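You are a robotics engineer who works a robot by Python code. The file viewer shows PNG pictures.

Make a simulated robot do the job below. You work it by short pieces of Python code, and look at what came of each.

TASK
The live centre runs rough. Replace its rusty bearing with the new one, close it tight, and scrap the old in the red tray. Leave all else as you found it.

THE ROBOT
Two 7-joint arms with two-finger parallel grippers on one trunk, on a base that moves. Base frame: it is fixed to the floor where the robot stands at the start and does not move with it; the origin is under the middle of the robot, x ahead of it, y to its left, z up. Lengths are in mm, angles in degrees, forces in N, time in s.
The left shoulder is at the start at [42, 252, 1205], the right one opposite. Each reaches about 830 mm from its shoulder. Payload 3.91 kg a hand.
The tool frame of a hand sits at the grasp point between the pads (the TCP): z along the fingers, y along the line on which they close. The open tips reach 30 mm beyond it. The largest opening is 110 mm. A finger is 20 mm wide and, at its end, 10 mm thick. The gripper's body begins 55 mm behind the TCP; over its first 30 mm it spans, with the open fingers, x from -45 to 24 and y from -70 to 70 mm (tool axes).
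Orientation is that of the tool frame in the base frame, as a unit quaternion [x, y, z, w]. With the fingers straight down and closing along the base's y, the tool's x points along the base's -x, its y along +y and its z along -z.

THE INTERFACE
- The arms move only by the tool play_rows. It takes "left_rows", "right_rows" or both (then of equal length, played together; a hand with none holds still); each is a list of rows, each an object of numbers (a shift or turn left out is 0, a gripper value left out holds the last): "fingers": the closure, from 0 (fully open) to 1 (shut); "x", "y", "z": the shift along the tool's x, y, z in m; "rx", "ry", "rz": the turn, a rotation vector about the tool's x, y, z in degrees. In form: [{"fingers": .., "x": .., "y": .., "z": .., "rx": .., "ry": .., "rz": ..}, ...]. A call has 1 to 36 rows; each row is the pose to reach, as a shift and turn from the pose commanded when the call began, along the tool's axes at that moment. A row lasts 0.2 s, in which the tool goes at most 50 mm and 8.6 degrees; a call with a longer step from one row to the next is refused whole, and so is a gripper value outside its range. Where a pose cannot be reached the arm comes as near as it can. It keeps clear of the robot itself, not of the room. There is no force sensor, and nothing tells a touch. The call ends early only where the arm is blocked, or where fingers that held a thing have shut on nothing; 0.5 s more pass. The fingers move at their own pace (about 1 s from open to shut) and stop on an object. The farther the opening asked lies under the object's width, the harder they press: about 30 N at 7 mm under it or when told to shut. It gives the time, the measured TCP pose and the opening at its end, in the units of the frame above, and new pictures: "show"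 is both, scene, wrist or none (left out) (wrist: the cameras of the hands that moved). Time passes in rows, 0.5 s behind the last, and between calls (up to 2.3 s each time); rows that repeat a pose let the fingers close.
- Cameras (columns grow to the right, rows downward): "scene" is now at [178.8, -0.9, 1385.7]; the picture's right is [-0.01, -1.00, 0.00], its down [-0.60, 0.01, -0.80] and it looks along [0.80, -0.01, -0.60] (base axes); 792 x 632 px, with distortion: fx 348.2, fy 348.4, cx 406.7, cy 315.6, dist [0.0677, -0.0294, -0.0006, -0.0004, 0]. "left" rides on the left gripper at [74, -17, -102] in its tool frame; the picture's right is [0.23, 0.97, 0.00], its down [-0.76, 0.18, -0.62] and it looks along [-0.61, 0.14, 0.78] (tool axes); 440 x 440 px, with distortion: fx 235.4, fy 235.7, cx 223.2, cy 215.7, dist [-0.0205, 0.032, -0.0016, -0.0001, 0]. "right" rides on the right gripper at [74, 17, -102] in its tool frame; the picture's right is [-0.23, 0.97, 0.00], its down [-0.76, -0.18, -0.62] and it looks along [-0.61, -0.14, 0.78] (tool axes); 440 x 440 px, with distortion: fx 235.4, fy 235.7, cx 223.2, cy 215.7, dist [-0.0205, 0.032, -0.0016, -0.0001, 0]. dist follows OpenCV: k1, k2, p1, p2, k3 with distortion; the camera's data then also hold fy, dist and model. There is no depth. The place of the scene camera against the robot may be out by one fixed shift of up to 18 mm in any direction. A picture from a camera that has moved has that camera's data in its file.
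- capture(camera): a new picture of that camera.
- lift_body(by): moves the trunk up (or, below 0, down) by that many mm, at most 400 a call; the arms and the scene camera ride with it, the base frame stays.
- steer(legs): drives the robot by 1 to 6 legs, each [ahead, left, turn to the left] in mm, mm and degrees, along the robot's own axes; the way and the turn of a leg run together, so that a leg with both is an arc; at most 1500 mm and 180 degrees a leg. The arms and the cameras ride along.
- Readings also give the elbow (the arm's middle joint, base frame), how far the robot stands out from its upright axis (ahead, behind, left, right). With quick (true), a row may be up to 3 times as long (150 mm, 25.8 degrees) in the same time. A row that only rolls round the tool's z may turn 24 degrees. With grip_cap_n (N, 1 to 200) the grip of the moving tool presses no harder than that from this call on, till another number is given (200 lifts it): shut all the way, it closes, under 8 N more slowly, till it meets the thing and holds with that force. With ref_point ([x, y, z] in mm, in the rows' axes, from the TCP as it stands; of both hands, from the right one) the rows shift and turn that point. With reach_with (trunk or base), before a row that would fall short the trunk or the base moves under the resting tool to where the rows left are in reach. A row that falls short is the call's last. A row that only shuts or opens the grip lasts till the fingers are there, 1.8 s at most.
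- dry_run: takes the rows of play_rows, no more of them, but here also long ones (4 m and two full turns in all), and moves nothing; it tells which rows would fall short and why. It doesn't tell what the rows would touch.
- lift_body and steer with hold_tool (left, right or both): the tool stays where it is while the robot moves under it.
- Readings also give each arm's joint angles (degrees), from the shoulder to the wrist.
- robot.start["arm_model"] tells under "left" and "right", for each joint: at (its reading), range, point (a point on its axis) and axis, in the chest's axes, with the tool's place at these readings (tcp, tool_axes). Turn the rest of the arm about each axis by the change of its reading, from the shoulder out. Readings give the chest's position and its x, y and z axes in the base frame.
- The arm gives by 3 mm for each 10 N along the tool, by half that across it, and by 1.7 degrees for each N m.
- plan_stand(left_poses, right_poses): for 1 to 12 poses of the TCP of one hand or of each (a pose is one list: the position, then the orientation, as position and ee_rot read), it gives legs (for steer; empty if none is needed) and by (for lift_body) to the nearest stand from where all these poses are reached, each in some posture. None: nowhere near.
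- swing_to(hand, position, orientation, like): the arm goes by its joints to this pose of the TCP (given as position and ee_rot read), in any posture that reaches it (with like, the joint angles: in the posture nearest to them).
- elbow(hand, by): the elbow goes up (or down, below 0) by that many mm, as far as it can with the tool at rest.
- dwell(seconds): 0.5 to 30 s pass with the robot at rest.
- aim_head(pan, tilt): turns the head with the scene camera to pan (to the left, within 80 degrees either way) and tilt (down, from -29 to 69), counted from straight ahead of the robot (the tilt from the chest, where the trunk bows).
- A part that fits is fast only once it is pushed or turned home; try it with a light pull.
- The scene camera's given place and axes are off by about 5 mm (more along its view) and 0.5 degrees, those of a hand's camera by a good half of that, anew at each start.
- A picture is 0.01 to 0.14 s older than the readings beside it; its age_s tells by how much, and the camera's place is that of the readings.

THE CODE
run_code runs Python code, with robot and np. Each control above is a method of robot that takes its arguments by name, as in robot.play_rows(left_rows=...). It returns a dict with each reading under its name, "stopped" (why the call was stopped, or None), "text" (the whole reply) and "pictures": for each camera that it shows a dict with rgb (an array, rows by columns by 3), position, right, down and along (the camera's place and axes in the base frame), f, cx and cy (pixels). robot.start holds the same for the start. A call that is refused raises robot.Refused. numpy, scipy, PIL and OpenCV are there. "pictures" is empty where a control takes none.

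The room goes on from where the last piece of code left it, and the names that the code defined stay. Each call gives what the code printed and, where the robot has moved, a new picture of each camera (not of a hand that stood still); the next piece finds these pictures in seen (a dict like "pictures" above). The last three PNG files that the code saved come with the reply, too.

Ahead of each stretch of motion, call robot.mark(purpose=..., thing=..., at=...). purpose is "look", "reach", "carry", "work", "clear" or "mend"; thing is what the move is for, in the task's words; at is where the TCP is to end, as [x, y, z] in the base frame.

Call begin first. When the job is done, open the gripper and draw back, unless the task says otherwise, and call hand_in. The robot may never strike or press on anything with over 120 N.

Request:
begin()

```text
The code runs in /workdir/runs/start0.
clock: 0.0
left_position: [333.2, 148.9, 1242.0]
left_ee_rot: [0.0, 1.0, 0.0, 0.0]
left_opening: 109.7
left_joint angles: [135.6, 38.9, -76.9, 117.4, 123.4, -105.2, 85.5]
left_elbow: [285.6, 439.0, 1337.1]
right_position: [387.7, -190.8, 1165.0]
right_ee_rot: [0.0, 1.0, 0.0, 0.0]
right_opening: 109.9
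right_joint angles: [108.2, 42.2, -61.1, 118.1, -76.0, 115.2, -101.0]
right_elbow: [307.7, -454.6, 1218.5]
trunk travel left (down, up): [-461.0, 53.0]
robot x, y, heading: [1.9, -3.3, -0.0]
stands out: [433.0, 280.0, 507.0, 531.0]
chest position: [22.0, -0.4, 1210.8]
chest axes: [[0.9468, 0.0, -0.3219], [0.0, 1.0, 0.0], [0.3219, 0.0, 0.9468]]
head pan, tilt: [-0.5, 37.0]
at 0 s; pictures: scene, right, left
```

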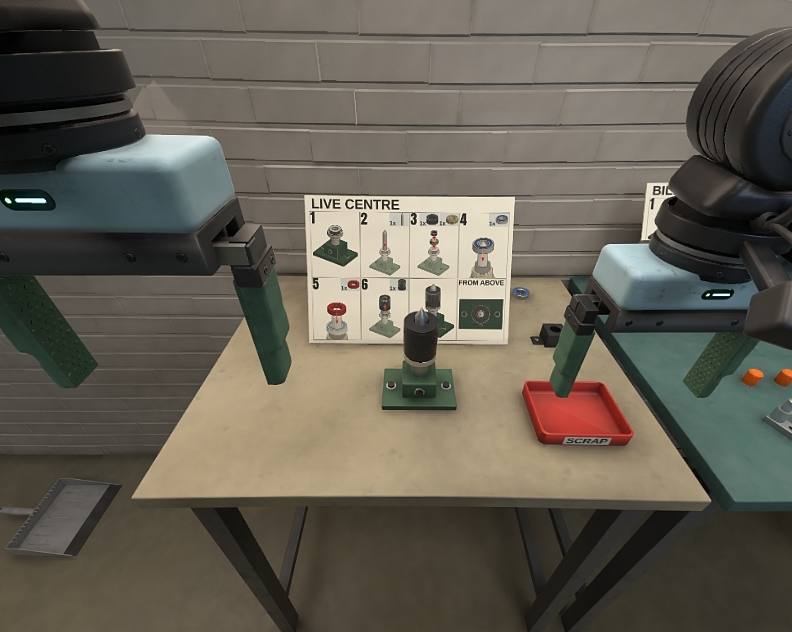

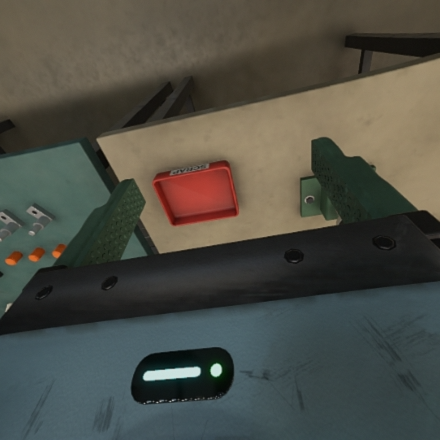

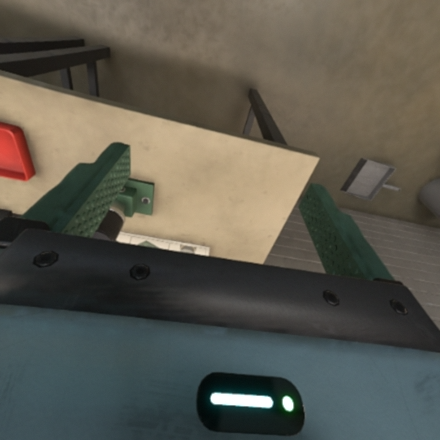

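```python
from PIL import Image
import cv2
print(robot.start.keys())
p=robot.start['pictures']['scene']
print({k:v for k,v in p.items() if k!='rgb'})
def crop(p,box,s,name):
    im=Image.fromarray(p['rgb']).crop(box)
    im=im.resize((int(im.width*s),int(im.height*s)),Image.BICUBIC); im.save(name)
crop(p,(295,185,525,355),5,'a.png')
crop(p,(360,270,650,460),4,'b.png')
print(robot.start['arm_model'])
```

```text
dict_keys(['stopped', 'text', 'clock', 'left_position', 'left_ee_rot', 'left_opening', 'left_joint angles', 'left_elbow', 'right_position', 'right_ee_rot', 'right_opening', 'right_joint angles', 'right_elbow', 'trunk travel left (down, up)', 'robot x, y, heading', 'stands out', 'chest position', 'chest axes', 'head pan, tilt', 'pictures', 'arm_model'])
{'position': array([ 1.7880e+02, -9.0000e-01,  1.3857e+03]), 'right': array([-0.0084, -1.    ,  0.    ]), 'down': array([-0.6019,  0.0051, -0.7985]), 'along': array([ 0.7985, -0.0067, -0.602 ]), 'f': 348.2, 'cx': 406.7, 'cy': 315.6, 'fy': 348.4, 'dist': array([ 0.0677, -0.0294, -0.0006, -0.0004,  0.    ]), 'model': 'radial', 'age_s': 0.041}
{'left': {'at': [135.58, 38.94, -76.91, 117.36, 123.44, -105.24, 85.53], 'range': [[-66.0, 170.0], [-23.0, 147.0], [-147.0, 147.0], [2.0, 144.0], [-164.0, 164.0], [-115.0, 115.0], [-172.0, 172.0]], 'point': [[20.0, 182.0, 0.0], [20.0, 252.0, 0.0], [74.4, 314.7, 55.5], [209.2, 438.4, 202.8], [226.1, 350.2, 252.7], [223.3, 149.3, 309.9], [241.0, 149.2, 257.8]], 'axis': [[0.0, -1.0, 0.0], [-0.7142, 0.0, 0.6999], [-0.5444, -0.6284, -0.5555], [0.7953, -0.1761, -0.5801], [0.0133, 0.9617, -0.2737], [-0.9441, -0.0781, -0.3204], [-0.3214, 0.0007, 0.9469]], 'slides': [False, False, False, False, False, False, False], 'tcp': [284.4, 149.1, 129.9], 'tool_axes': [[-0.9469, -0.0003, -0.3214],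 [0.0, 1.0, -0.0008], [0.3214, -0.0007, -0.9469]]}, 'right': {'at': [108.24, 42.16, -61.06, 118.1, -75.98, 115.16, -101.02], 'range': [[-66.0, 170.0], [-23.0, 147.0], [-147.0, 147.0], [2.0, 144.0], [-164.0, 164.0], [-115.0, 115.0], [-172.0, 172.0]], 'point': [[20.0, -182.0, 0.0], [20.0, -252.0, 0.0], [90.3, -319.0, 23.2], [266.5, -455.9, 96.5], [293.5, -377.2, 156.8], [299.1, -191.6, 252.5], [316.8, -191.6, 200.5]], 'axis': [[0.0, -1.0, 0.0], [0.3131, 0.0, -0.9497], [0.704, -0.6712, 0.2321], [-0.5824, -0.3587, 0.7295], [0.0269, 0.8884, 0.4583], [-0.9293, 0.1911, -0.316], [0.3219, 0.0, -0.9468]], 'slides': [False, False, False, False, False, False, False], 'tcp': [360.3, -191.6, 72.7], 'tool_axes': [[-0.9468, -0.0001, -0.3219], [-0.0001, 1.0, 0.0], [0.3219, 0.0, -0.9468]]}}
at 0 s; pictures: a.png, b.png
```

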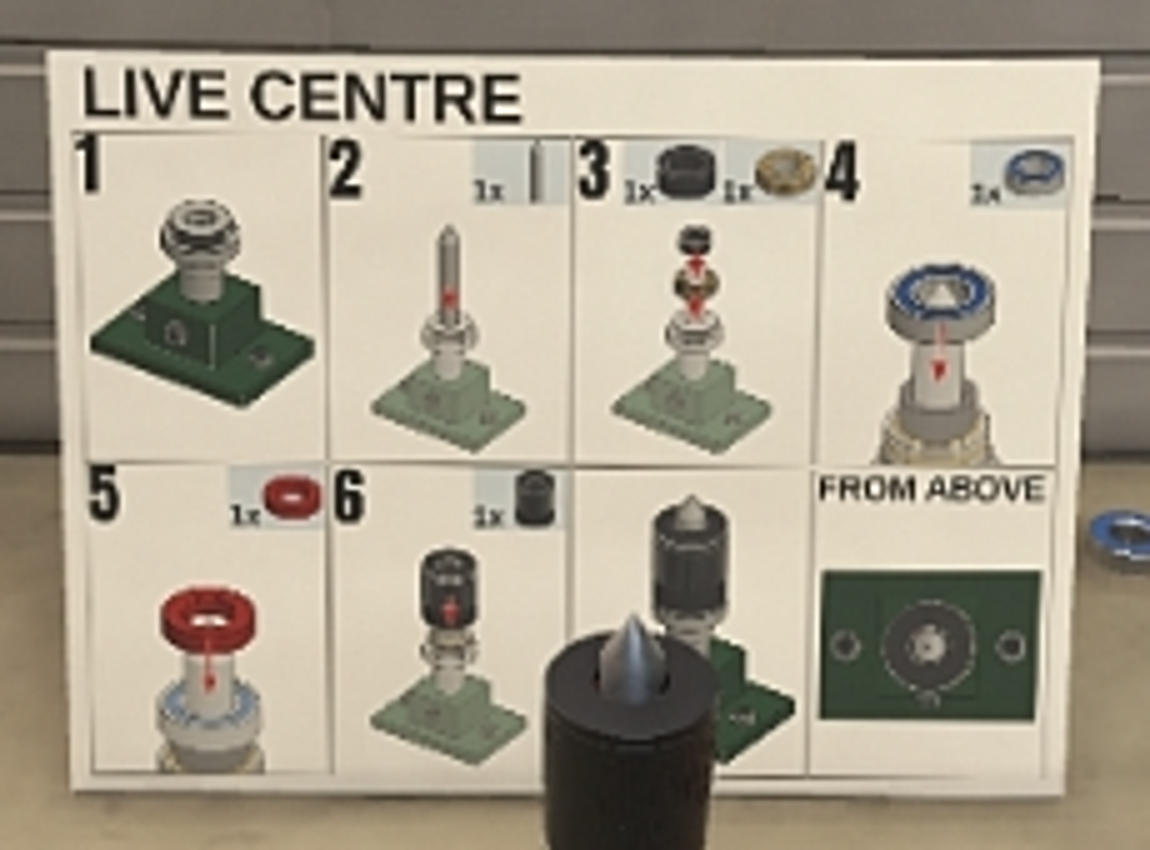

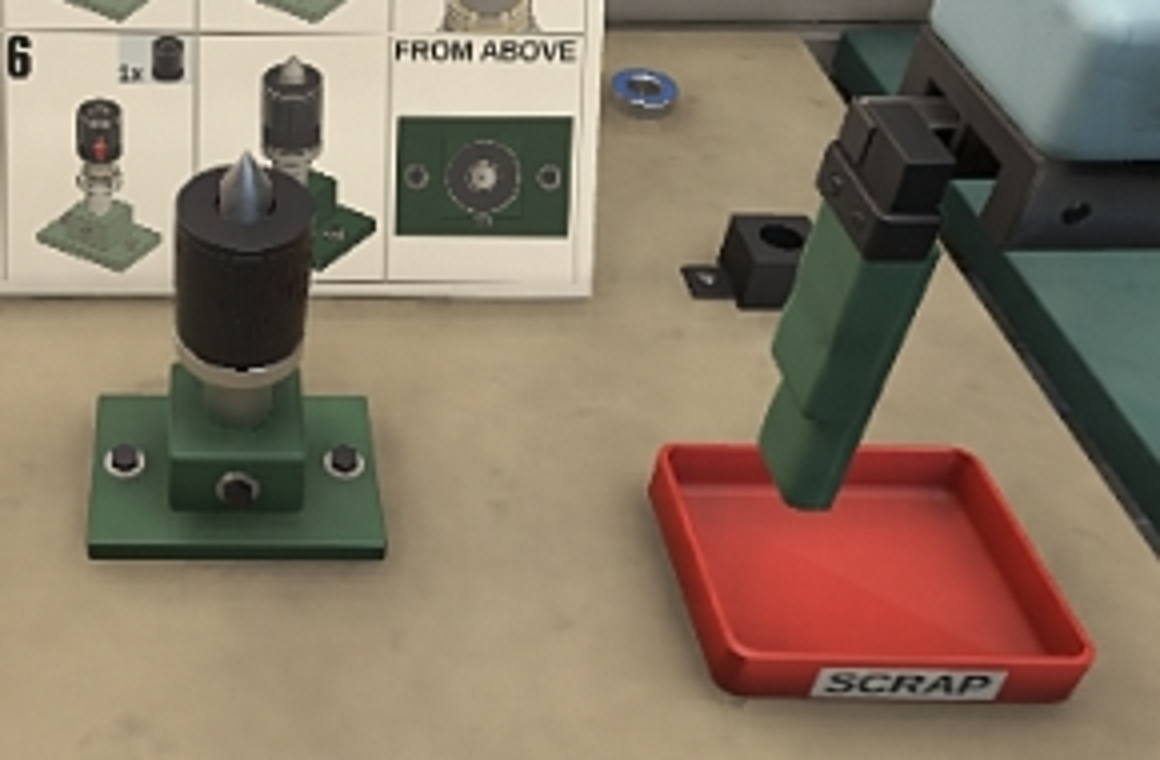

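```python
from scipy.spatial.transform import Rotation as Rot
def K(p): return np.array([[p['f'],0,p['cx']],[0,p.get('fy',p['f']),p['cy']],[0,0,1.]])
def Rc(p):
    M=np.array([p['right'],p['down'],p['along']],float).T
    u,s,v=np.linalg.svd(M); return u@v
def ray(p,uv):
    n=cv2.undistortPoints(np.array([[uv]],float),K(p),np.array(p['dist'],float))[0,0]
    d=Rc(p)@np.array([n[0],n[1],1]); return np.array(p['position'],float),d/np.linalg.norm(d)
def onz(p,uv,z):
    o,d=ray(p,uv); return o+d*(z-o[2])/d[2]
def proj(p,P):
    P=np.atleast_2d(np.array(P,float)); c=(P-p['position'])@Rc(p)
    return cv2.projectPoints(c,np.zeros(3),np.zeros(3),K(p),np.array(p['dist'],float))[0][:,0]
def tri(*obs):
    A=np.zeros((3,3));b=np.zeros(3);rs=[ray(p,uv) for p,uv in obs]
    for o,d in rs:
        M=np.eye(3)-np.outer(d,d);A+=M;b+=M@o
    X=np.linalg.solve(A,b)
    return X,[round(float(np.linalg.norm(np.cross(X-o,d))),1) for o,d in rs]
def cap(cam,n=6):
    ps=[robot.capture(camera=cam)['pictures'][cam] for i in range(n)]
    q=dict(ps[-1]); q['rgb']=np.mean([x['rgb'].astype(float) for x in ps],0).round().astype(np.uint8); return q
from PIL import ImageDraw
def crop(p,box,s,name,step=None,pts=None,gamma=1):
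    a=p['rgb']
    if gamma!=1: a=(255*(a/255.)**gamma).astype(np.uint8)
    im=Image.fromarray(a).crop(box)
    im=im.resize((int(im.width*s),int(im.height*s)),Image.BICUBIC)
    d=ImageDraw.Draw(im)
    if step:
        for x in range((box[0]//step+1)*step,box[2],step):
            X=(x+.5-box[0])*s; d.line([(X,0),(X,8)],fill='yellow'); d.text((X+2,8),str(x),fill='yellow')
            for y in range((box[1]//step+1)*step,box[3],step):
                Y=(y+.5-box[1])*s; d.point([(X,Y),(X+1,Y),(X,Y+1),(X-1,Y),(X,Y-1)],fill='cyan')
        for y in range((box[1]//step+1)*step,box[3],step):
            Y=(y+.5-box[1])*s; d.line([(0,Y),(8,Y)],fill='yellow'); d.text((10,Y-5),str(y),fill='yellow')
    if pts is not None:
        for u,v in pts:
            X=(u+.5-box[0])*s;Y=(v+.5-box[1])*s; d.ellipse([X-1,Y-1,X+1,Y+1],fill='lime')
    im.save(name)
S0=cap('scene');L0=cap('left');R0=cap('right')
print(robot.capture(camera='scene')['text'])
crop(S0,(370,295,470,420),9,'a.png',10)
crop(R0,(85,110,335,240),5,'b.png',10)
crop(L0,(0,110,330,270),4,'c.png',10)
```

```text
taken
at 0 s; pictures: a.png, b.png, c.png
```

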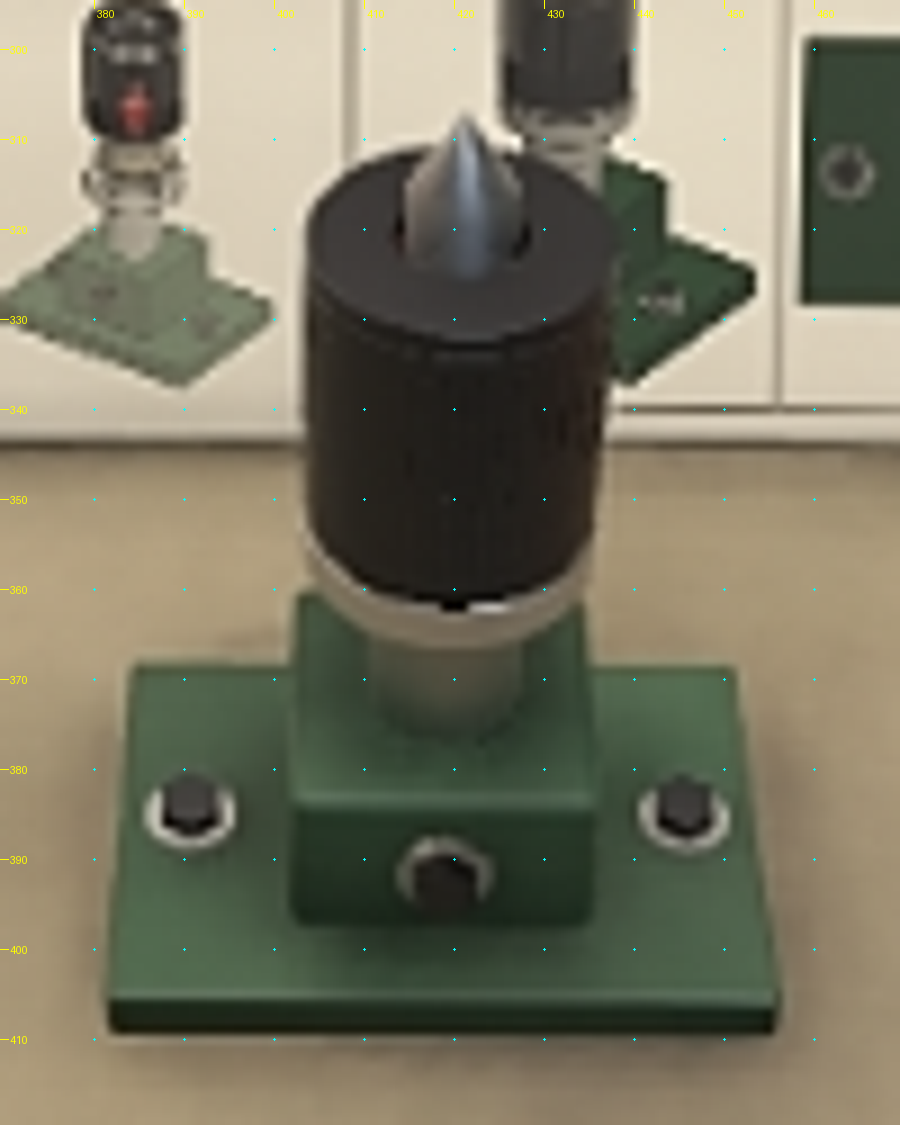

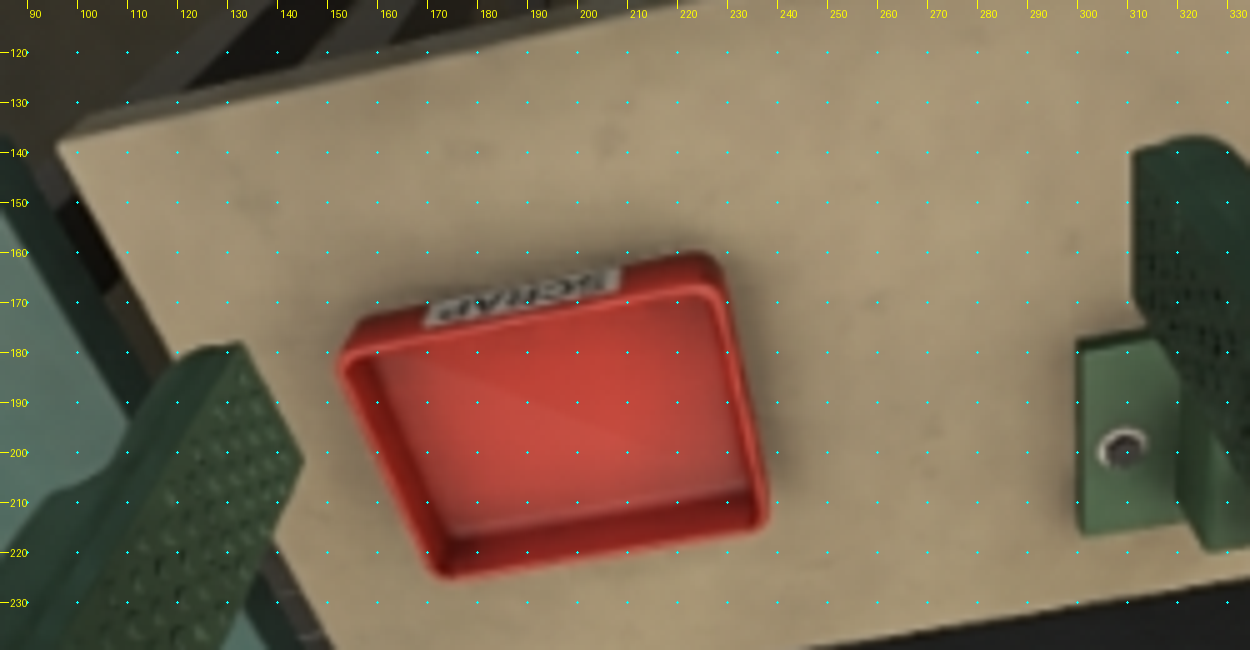

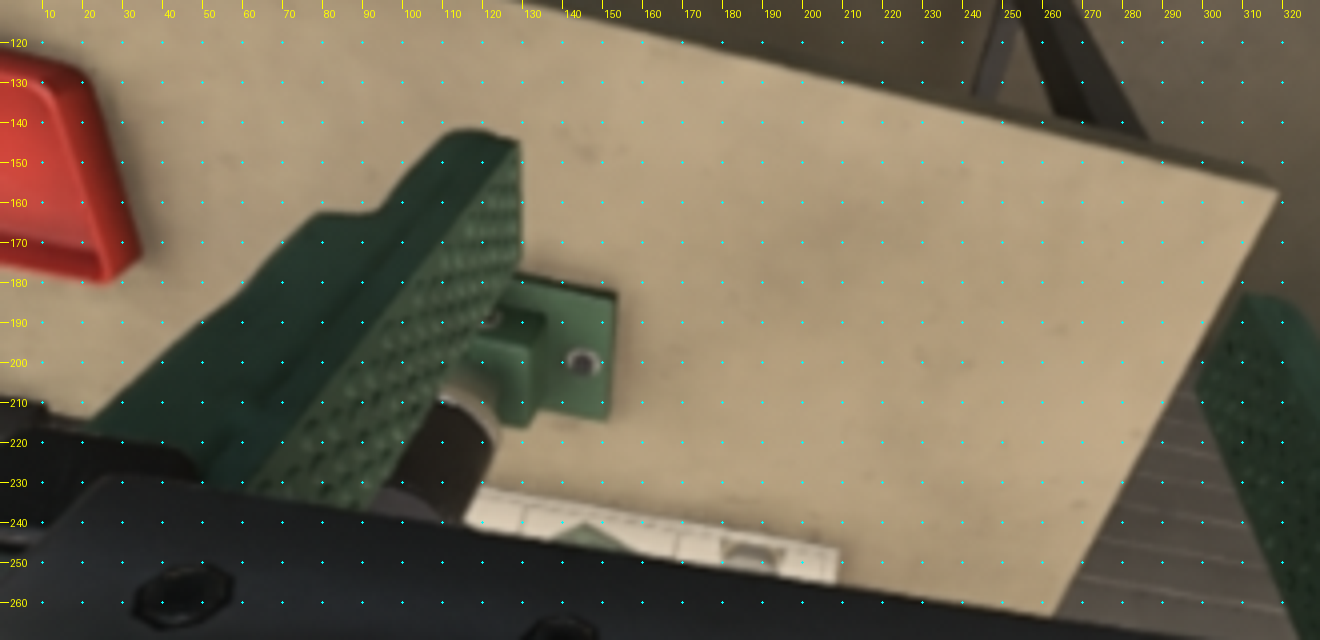

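```python
print('tabR',tri((S0,(711,499)),(R0,(95.5,138.5))))
print('tabL',tri((S0,(131.5,498)),(L0,(319,157.5))))
print('plate FR top',tri((S0,(456,405.7)),(R0,(301,180))))
print('plate BR top',tri((S0,(451.2,368.7)),(R0,(301,216.5))))
print('plate FL top',tri((S0,(381.5,405.3)),(L0,(153.3,184.5))))
print('plate BL top',tri((S0,(384.3,368.3)),(L0,(151.5,214.5))))
print('boltR',tri((S0,(445.5,383.2)),(R0,(309.4,200))))
print('boltL',tri((S0,(390.6,383)),(L0,(145,200.5))))
print('tray BL',tri((R0,(237,215)),(L0,(26,179.5))), tri((S0,(525.5,381.5)),(R0,(237,215))))
crop(S0,(490,270,650,460),6,'a.png',10)
crop(S0,(305,208,415,345),9,'b.png')
crop(S0,(405,208,515,345),9,'c.png')
```

```text
tabR (array([ 394.08895493, -378.70675492,  937.57609141]), [1.1, 1.1])
tabL (array([417.87520998, 367.028953  , 899.9766123 ]), [3.1, 3.1])
plate FR top (array([552.63283304, -88.17494121, 908.49115417]), [4.8, 4.8])
plate BR top (array([640.13558165, -89.75797538, 905.29307718]), [5.4, 5.4])
plate FL top (array([563.51359889,  40.94040612, 897.24034113]), [4.8, 4.8])
plate BL top (array([653.8407748 ,  40.02124216, 894.15230765]), [5.0, 5.0])
boltR (array([598.25807691, -74.74854452, 911.67885784]), [5.6, 5.6])
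boltL (array([605.08952991,  26.16336963, 906.52514903]), [5.0, 5.0])
tray BL (array([ 595.29196048, -213.04472796,  913.61982164]), [1.1, 1.1]) (array([ 588.7697002 , -210.51517868,  927.53582304]), [4.7, 4.7])
at 0 s; pictures: a.png, b.png, c.png
```

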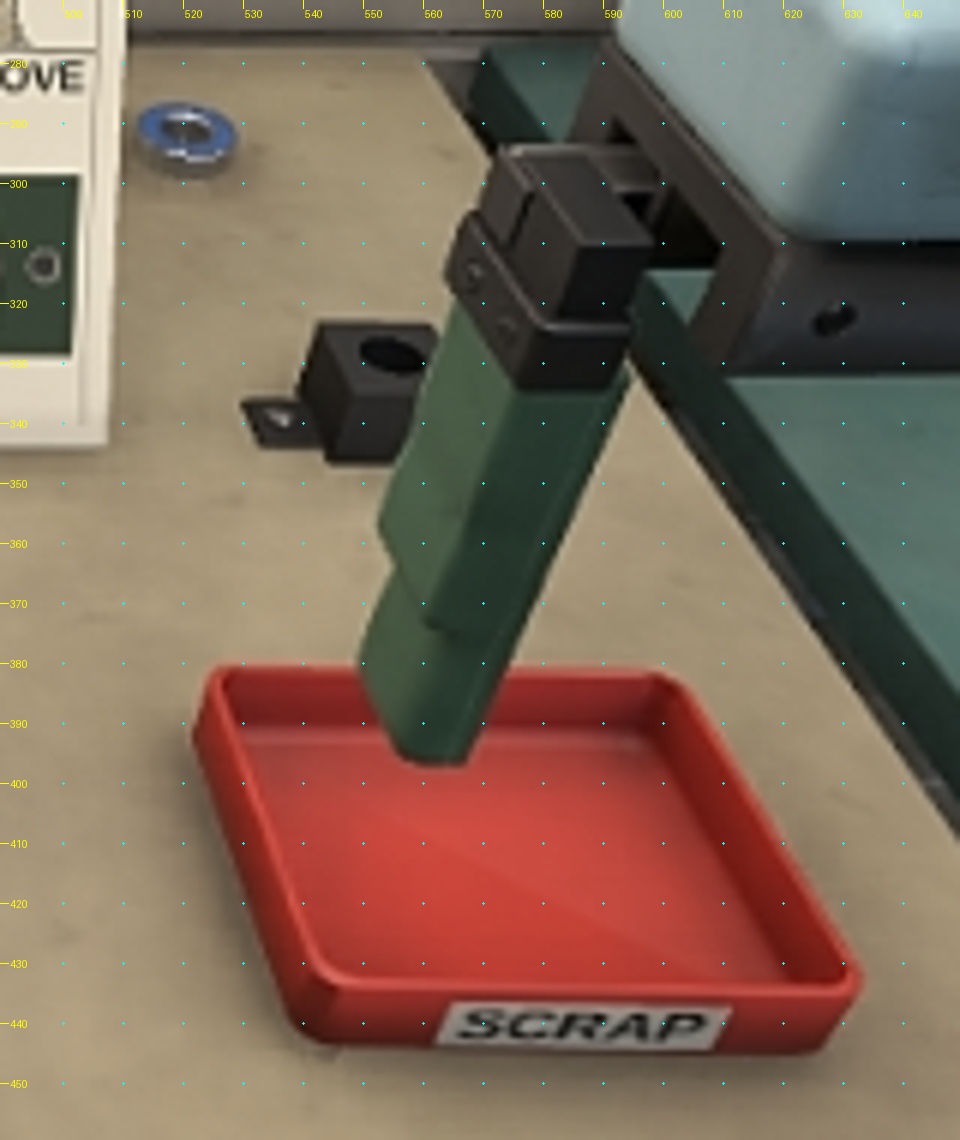

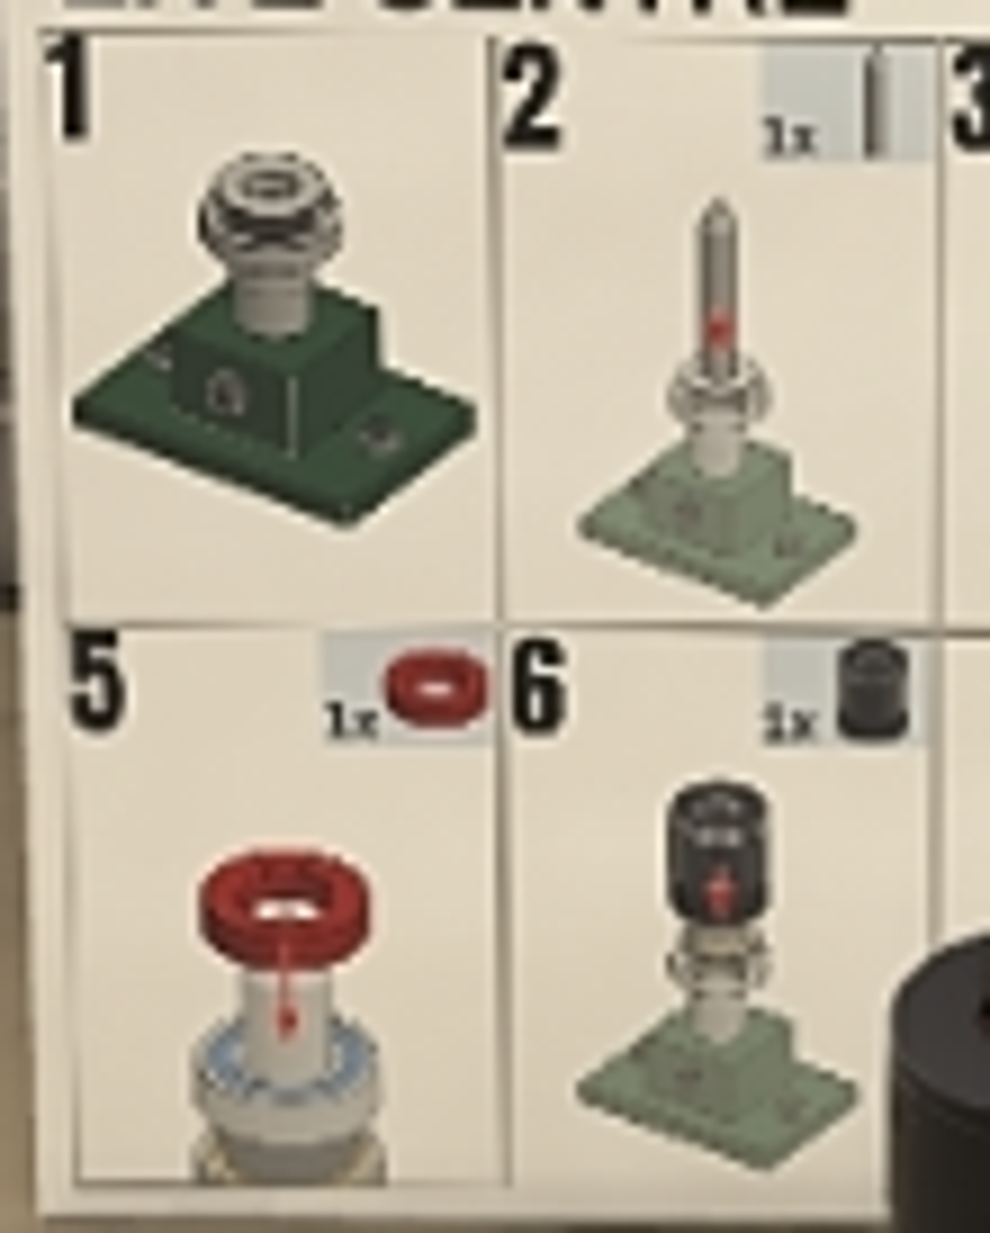

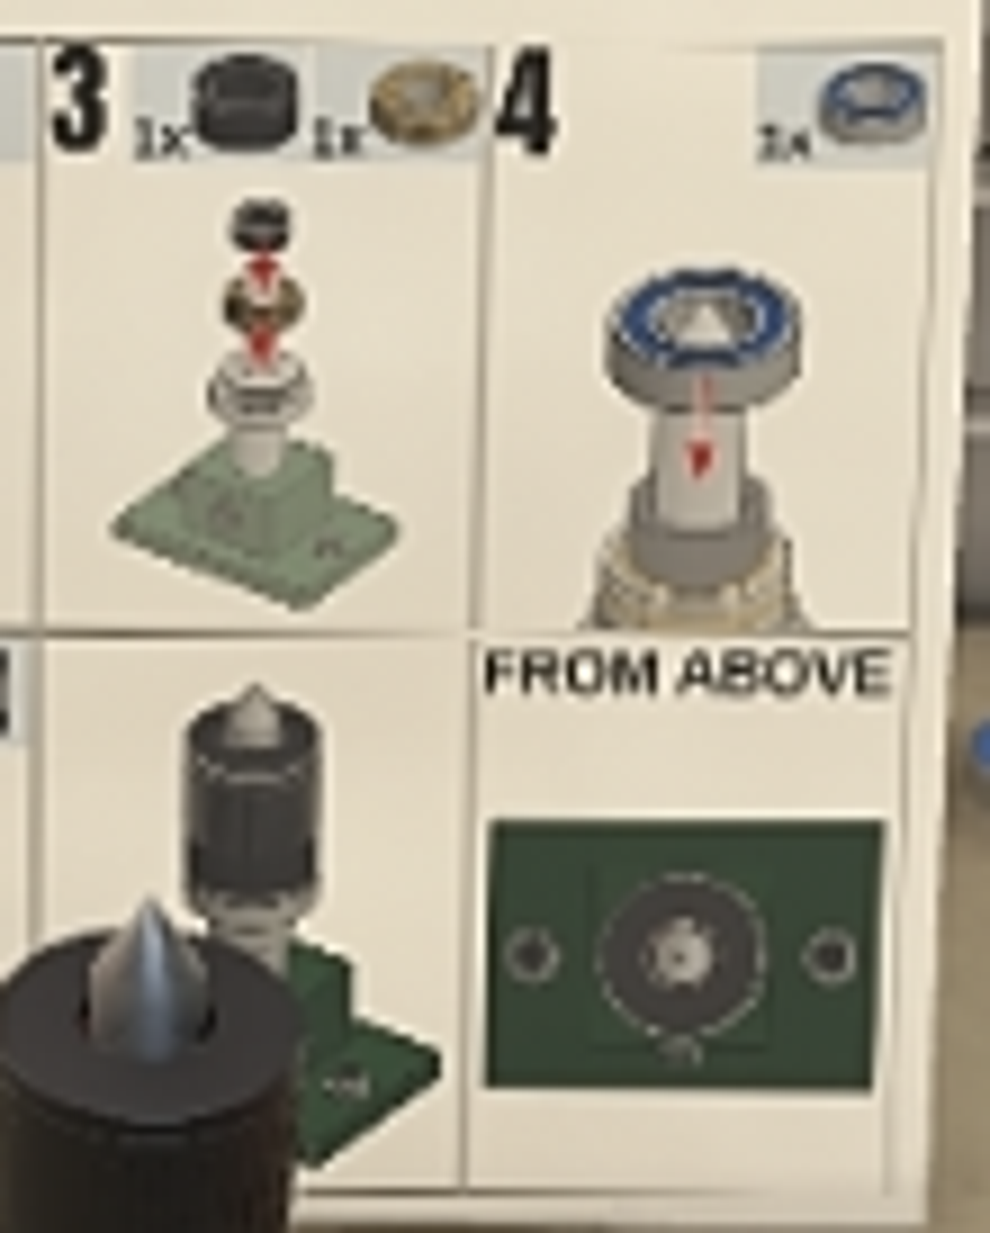

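```python
def multi(items,name,cols=3):
    ims=[]
    for it in items:
        crop(it[0],it[1],it[2],'_t.jpg' if 0 else '/tmp/_t.png',it[3] if len(it)>3 else 5,pts=it[4] if len(it)>4 else None,gamma=.75); ims.append(Image.open('/tmp/_t.png').copy())
    w=max(i.width for i in ims);h=max(i.height for i in ims)
    out=Image.new('RGB',(w*min(cols,len(ims)),h*((len(ims)+cols-1)//cols)))
    for k,i in enumerate(ims): out.paste(i,((k%cols)*w,(k//cols)*h))
    out.save(name)
st=robot.start
def tips(h,st):
    R=Rot.from_quat(st[h+'_ee_rot']).as_matrix();o=st[h+'_opening']/2
    return np.array([np.array(st[h+'_position'])+R@np.array([x,s*(o+y),30]) for s in(1,-1) for y in(0,10) for x in(-10,10)])
pp=proj(S0,np.vstack([tips('left',st),tips('right',st)]))
multi([(S0,(50,350,105,400),8,5,pp),(S0,(250,350,305,400),8,5,pp),(S0,(535,360,590,410),8,5,pp),(S0,(670,360,725,410),8,5,pp),(S0,(115,475,170,525),8),(S0,(675,475,730,525),8)],'a.png')
def tp(p,h): return proj(p,tips(h,st))
multi([(R0,(90,160,170,240),7,10,tp(R0,'right')),(R0,(290,120,370,200),7,10,tp(R0,'right')),(L0,(80,125,160,205),7,10,tp(L0,'left')),(L0,(280,165,360,245),7,10,tp(L0,'left'))],'b.png',2)
```

```text
at 0 s; pictures: a.png, _t.png, b.png
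```

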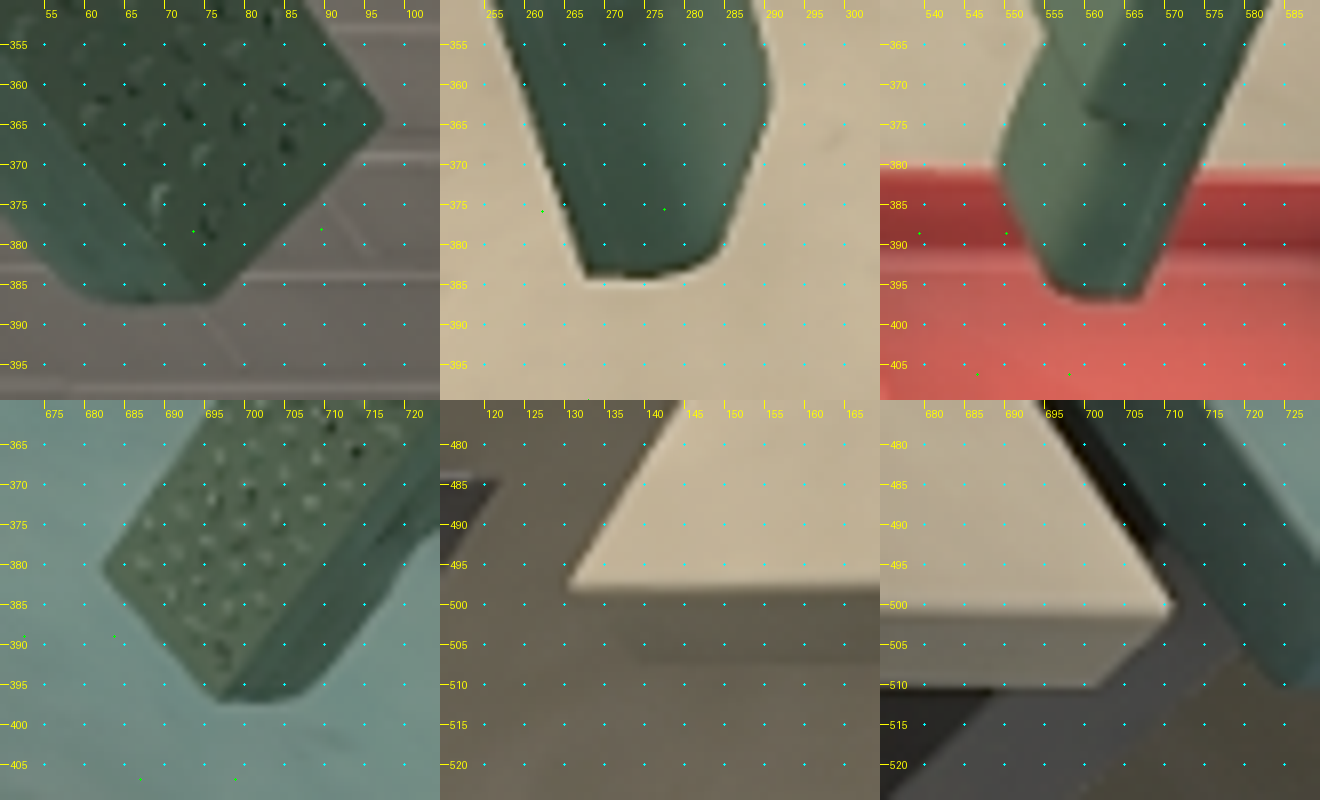

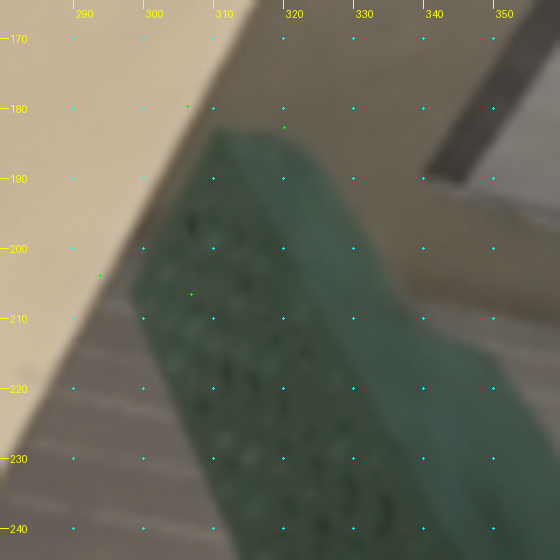

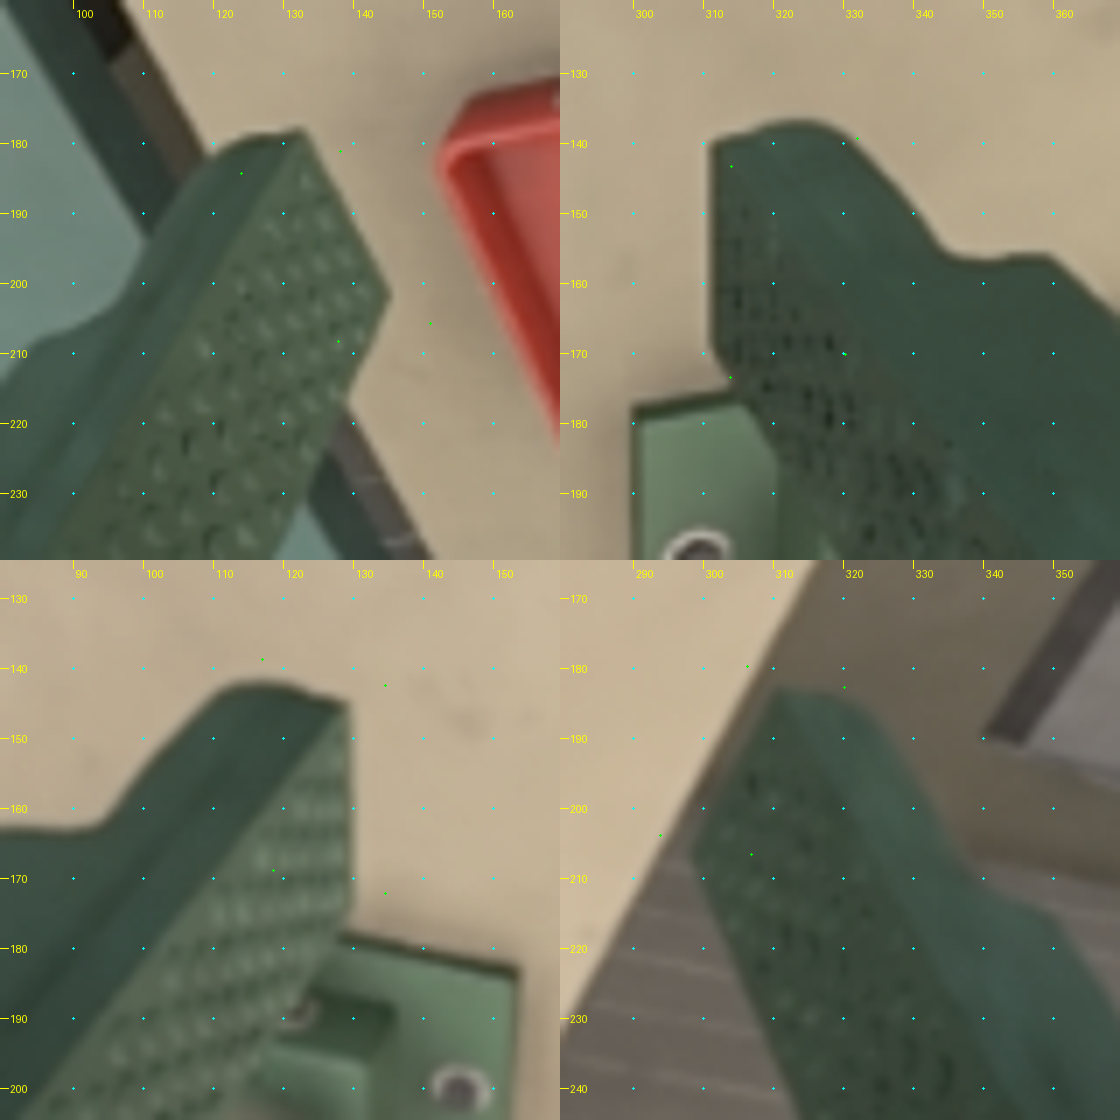

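```python
from scipy.optimize import least_squares
def multi(items,name,cols=3,gamma=.75):
    ims=[]
    for it in items:
        crop(it[0],it[1],it[2],'/tmp/_t.bmp',it[3] if len(it)>3 else 5,pts=it[4] if len(it)>4 else None,gamma=gamma); ims.append(Image.open('/tmp/_t.bmp').copy())
    w=max(i.width for i in ims);h=max(i.height for i in ims)
    out=Image.new('RGB',(w*min(cols,len(ims)),h*((len(ims)+cols-1)//cols)))
    for k,i in enumerate(ims): out.paste(i,((k%cols)*w,(k//cols)*h))
    out.save(name)
def corr(p,c):
    q=dict(p);R=Rc(p);q['position']=np.array(p['position'])+R@c[:3]
    R2=R@Rot.from_rotvec(np.radians(c[3:])).as_matrix()
    q['right'],q['down'],q['along']=R2.T; return q
def tipP(st,h,s,x,tz,hw,dy):
    R=Rot.from_quat(st[h+'_ee_rot']).as_matrix();o=st[h+'_opening']/2
    return np.array(st[h+'_position'])+R@np.array([x*hw,s*(o+dy),tz])
fo=[('S','left',1,1,(76,387)),('S','left',1,-1,(97.5,364.3)),('S','left',-1,1,(267.5,384.3)),
('S','right',1,1,(567,397)),('S','right',-1,1,(697,397.2)),('S','right',-1,-1,(682,380.5)),
('R','right',-1,1,(133,177.8)),('R','right',-1,-1,(145.4,201.6)),('R','right',1,1,(311,139.8)),('R','right',1,-1,(311,169.5)),
('L','left',-1,1,(129.5,145)),('L','left',-1,-1,(130,174.5)),('L','left',1,1,(310,182.7)),('L','left',1,-1,(298,206.5))]
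po=[(0,[('S',(711.7,501.6)),('R',(95.5,138.5))]),(0,[('S',(130,498.3)),('L',(319,157.5))]),
(1,[('S',(456,405.7)),('R',(301,180))]),(1,[('S',(451.2,368.7)),('R',(301,216.5))]),(1,[('S',(381.5,405.3)),('L',(153.3,184.5))]),(1,[('S',(384.3,368.3)),('L',(151.5,214.5))]),
(2,[('S',(445.5,383.2)),('R',(309.4,200))]),(2,[('S',(390.6,383)),('L',(145,200.5))]),
(3,[('S',(525.5,381.5)),('R',(237,215)),('L',(26,179.5))])]
def res0(v):
    C={'S':corr(S0,v[0:6]),'R':corr(R0,v[6:12]),'L':corr(L0,v[12:18])}
    r=list(v[0:3]/10)+list(v[3:6]/.5)+list(v[6:9]/3)+list(v[9:12]/.3)+list(v[12:15]/3)+list(v[15:18]/.3)
    tz,hw,dy=v[18:21]; r+=[(tz-30)/1,(hw-10)/.5,dy/.5]
    for c,h,s,x,uv in fo: r+=list((proj(C[c],tipP(st,h,s,x,tz,hw,dy))[0]-uv)/.6)
    for i,(zi,ob) in enumerate(po):
        P=[v[25+2*i],v[26+2*i],v[21+zi]]
        for c,uv in ob: r+=list((proj(C[c],P)[0]-uv)/.6)
    return np.array(r)
v0=np.r_[np.zeros(18),30,10,0,890,900,905,915,np.array([onz(S0,ob[0][1],900)[:2] for _,ob in po]).ravel()]
sol=least_squares(res0,v0);v=sol.x; np.set_printoptions(precision=2,suppress=True,linewidth=150)
print(sol.cost,v[:18].reshape(3,6),v[18:25],v[25:].reshape(-1,2),sep='\n')
print(np.sqrt(np.diag(np.linalg.inv(sol.jac.T@sol.jac)))[:25])
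CC={'scene':v[0:6],'right':v[6:12],'left':v[12:18]}; vB=v.copy()
S=corr(S0,CC['scene']);ZT=v[21]
ax=v[25:].reshape(-1,2)[2:6].mean(0);print(ax)
def onx(p,uv,x):
    o,d=ray(p,uv); return o+d*(x-o[0])/d[0]
print('tip',onx(S,(421,307),ax[0]),'captop',onx(S,(403.5,321.5),ax[0]),onx(S,(438.4,321.5),ax[0]),'capbot',onx(S,(420,361.5),ax[0]-27))
print('bearing',onz(S,(512.3,291.3),ZT+12),onz(S,(529,291.8),ZT+12))
print('chart',onz(S,(308.5,343.5),ZT),onz(S,(507.5,343.7),ZT),'block',onz(S,(543.5,346.7),ZT),'tabBR',onz(S,(559,277.5),ZT))
print('tray',onz(S,(577,408),v[24]))
```

```text
13.721345679015082
[[-12.16   8.38   1.5   -0.07   0.61  -0.27]
 [  2.88   2.56  -0.19  -0.02  -0.02  -0.22]
 [ -0.42  -3.14   4.6   -0.36   0.12   0.07]]
[ 29.5    9.59   0.8  878.72 892.   898.82 910.46]
[[ 410.93 -416.62]
 [ 423.02  379.97]
 [ 560.96  -83.91]
 [ 648.33  -85.93]
 [ 562.27   44.29]
 [ 649.82   43.25]
 [ 605.22  -70.37]
 [ 605.94   29.31]
 [ 599.43 -210.99]]
[0.87 1.15 0.68 0.19 0.12 0.07 0.66 0.81 0.96 0.21 0.2  0.16 0.49 0.76 0.96 0.19 0.15 0.13 0.91 0.12 0.21 5.54 3.69 4.16 4.01]
[605.34 -20.57]
tip [ 605.34  -19.67 1069.29] captop [ 605.34    6.83 1041.31] [ 605.34  -48.01 1041.26] capbot [578.34 -19.88 980.61]
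bearing [ 922.61 -274.09  890.72] [ 920.11 -315.74  890.72]
chart [737.34 207.54 878.72] [ 735.55 -218.29  878.72] block [ 726.14 -291.9   878.72] tabBR [1010.05 -426.94  878.72]
tray [ 542.57 -277.74  910.46]
at 0 s; pictures: none, as the robot has not moved
```

```python
def RD(yaw=0,tilt=0,tdir=0):
    # fingers down, yaw about base z (ccw from above); tilt: fingers lean toward heading tdir
    a=np.radians(tdir); axv=np.array([np.sin(a),-np.cos(a),0])
    return Rot.from_rotvec(axv*np.radians(tilt))*Rot.from_euler('z',yaw,degrees=True)*Rot.from_quat([0,1,0,0])
def pose(P,R): return [float(x) for x in P]+[float(x) for x in R.as_quat()]
def ps(**k):
    try: print(robot.plan_stand(**k)['text'])
    except Exception as e: print('ERR',e)
ps(right_poses=[pose([605,-20,1020],RD(0)),pose([605,-20,1130],RD(0))])
ps(left_poses=[pose([605,-20,1020],RD(0)),pose([605,-20,1130],RD(0))])
ps(right_poses=[pose([921,-295,910],RD(90))])
ps(right_poses=[pose([921,-295,910],RD(0,20))])
ps(right_poses=[pose([921,-295,910],RD(0,35))])
ps(right_poses=[pose([921,-295,910],RD(90)),pose([605,-20,1020],RD(90)),pose([605,-20,1130],RD(90))],left_poses=[pose([605,-20,1020],RD(0)),pose([605,-20,1130],RD(0))])
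print([m for m in dir(robot) if not m.startswith('_')])
```

```text
legs: [[150.0, 0.0, 0.0]]
by: 0.0
legs: [[150.0, 0.0, 0.0]]
by: 0.0
legs: [[225.0, -75.0, 0.0], [0.0, 0.0, 30.0]]
by: -100.0
legs: [[300.0, 0.0, 0.0]]
by: -100.0
legs: [[300.0, 0.0, 0.0]]
by: 0.0
legs: [[300.0, -75.0, 0.0], [0.0, 0.0, 15.0]]
by: 0.0
['Refused', 'start']
at 0 s; pictures: scene
```

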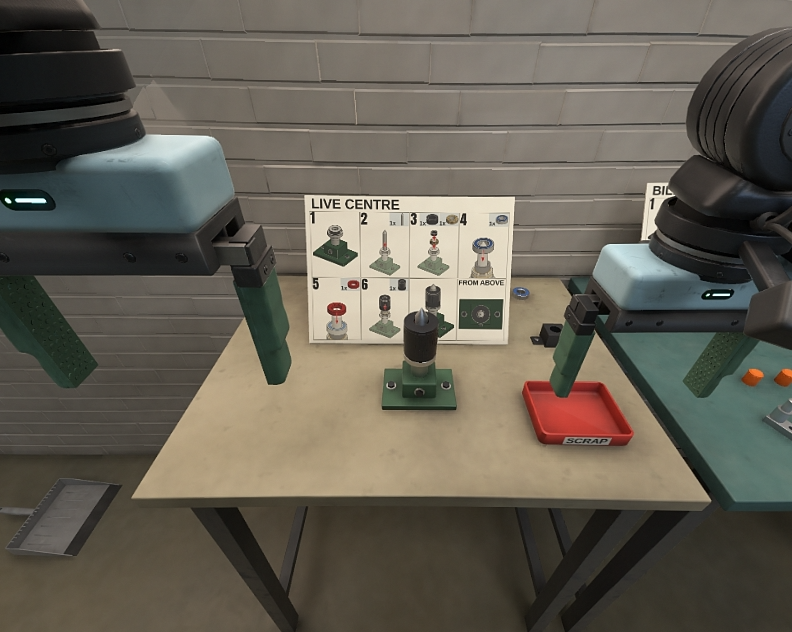

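```python
robot.mark(purpose='look',thing='live centre and room under the bench',at=[333,149,1242])
r=robot.aim_head(pan=0,tilt=62); print(r['text'])
S1=cap('scene')
crop(S1,(0,0,792,632),1.5,'a.png',50,gamma=.6)
print({k:v for k,v in S1.items() if k!='rgb'})
```

```text
clock: 1.3
left_position: [333.2, 148.9, 1242.0]
left_ee_rot: [0.0, 1.0, 0.0, 0.0]
left_opening: 109.7
left_joint angles: [135.6, 38.9, -76.9, 117.4, 123.4, -105.2, 85.5]
left_elbow: [285.6, 439.0, 1337.1]
right_position: [387.7, -190.8, 1165.0]
right_ee_rot: [0.0, 1.0, 0.0, 0.0]
right_opening: 109.9
right_joint angles: [108.2, 42.2, -61.1, 118.1, -76.0, 115.2, -101.0]
right_elbow: [307.7, -454.6, 1218.5]
trunk travel left (down, up): [-461.0, 53.0]
robot x, y, heading: [1.9, -3.3, -0.0]
stands out: [433.0, 280.0, 507.0, 531.0]
chest position: [22.0, -0.4, 1210.8]
chest axes: [[0.9468, 0.0, -0.3219], [0.0, 1.0, 0.0], [0.3219, 0.0, 0.9468]]
head pan, tilt: [0.0, 61.9]
{'position': array([ 149.2,   -0.1, 1346.3]), 'right': array([-0., -1.,  0.]), 'down': array([-0.88,  0.  , -0.47]), 'along': array([ 0.47, -0.  , -0.88]), 'f': 348.2, 'cx': 406.7, 'cy': 315.6, 'fy': 348.4, 'dist': array([ 0.07, -0.03, -0.  , -0.  ,  0.  ]), 'model': 'radial', 'age_s': 0.027}
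at 1 s; pictures: scene, a.png
```

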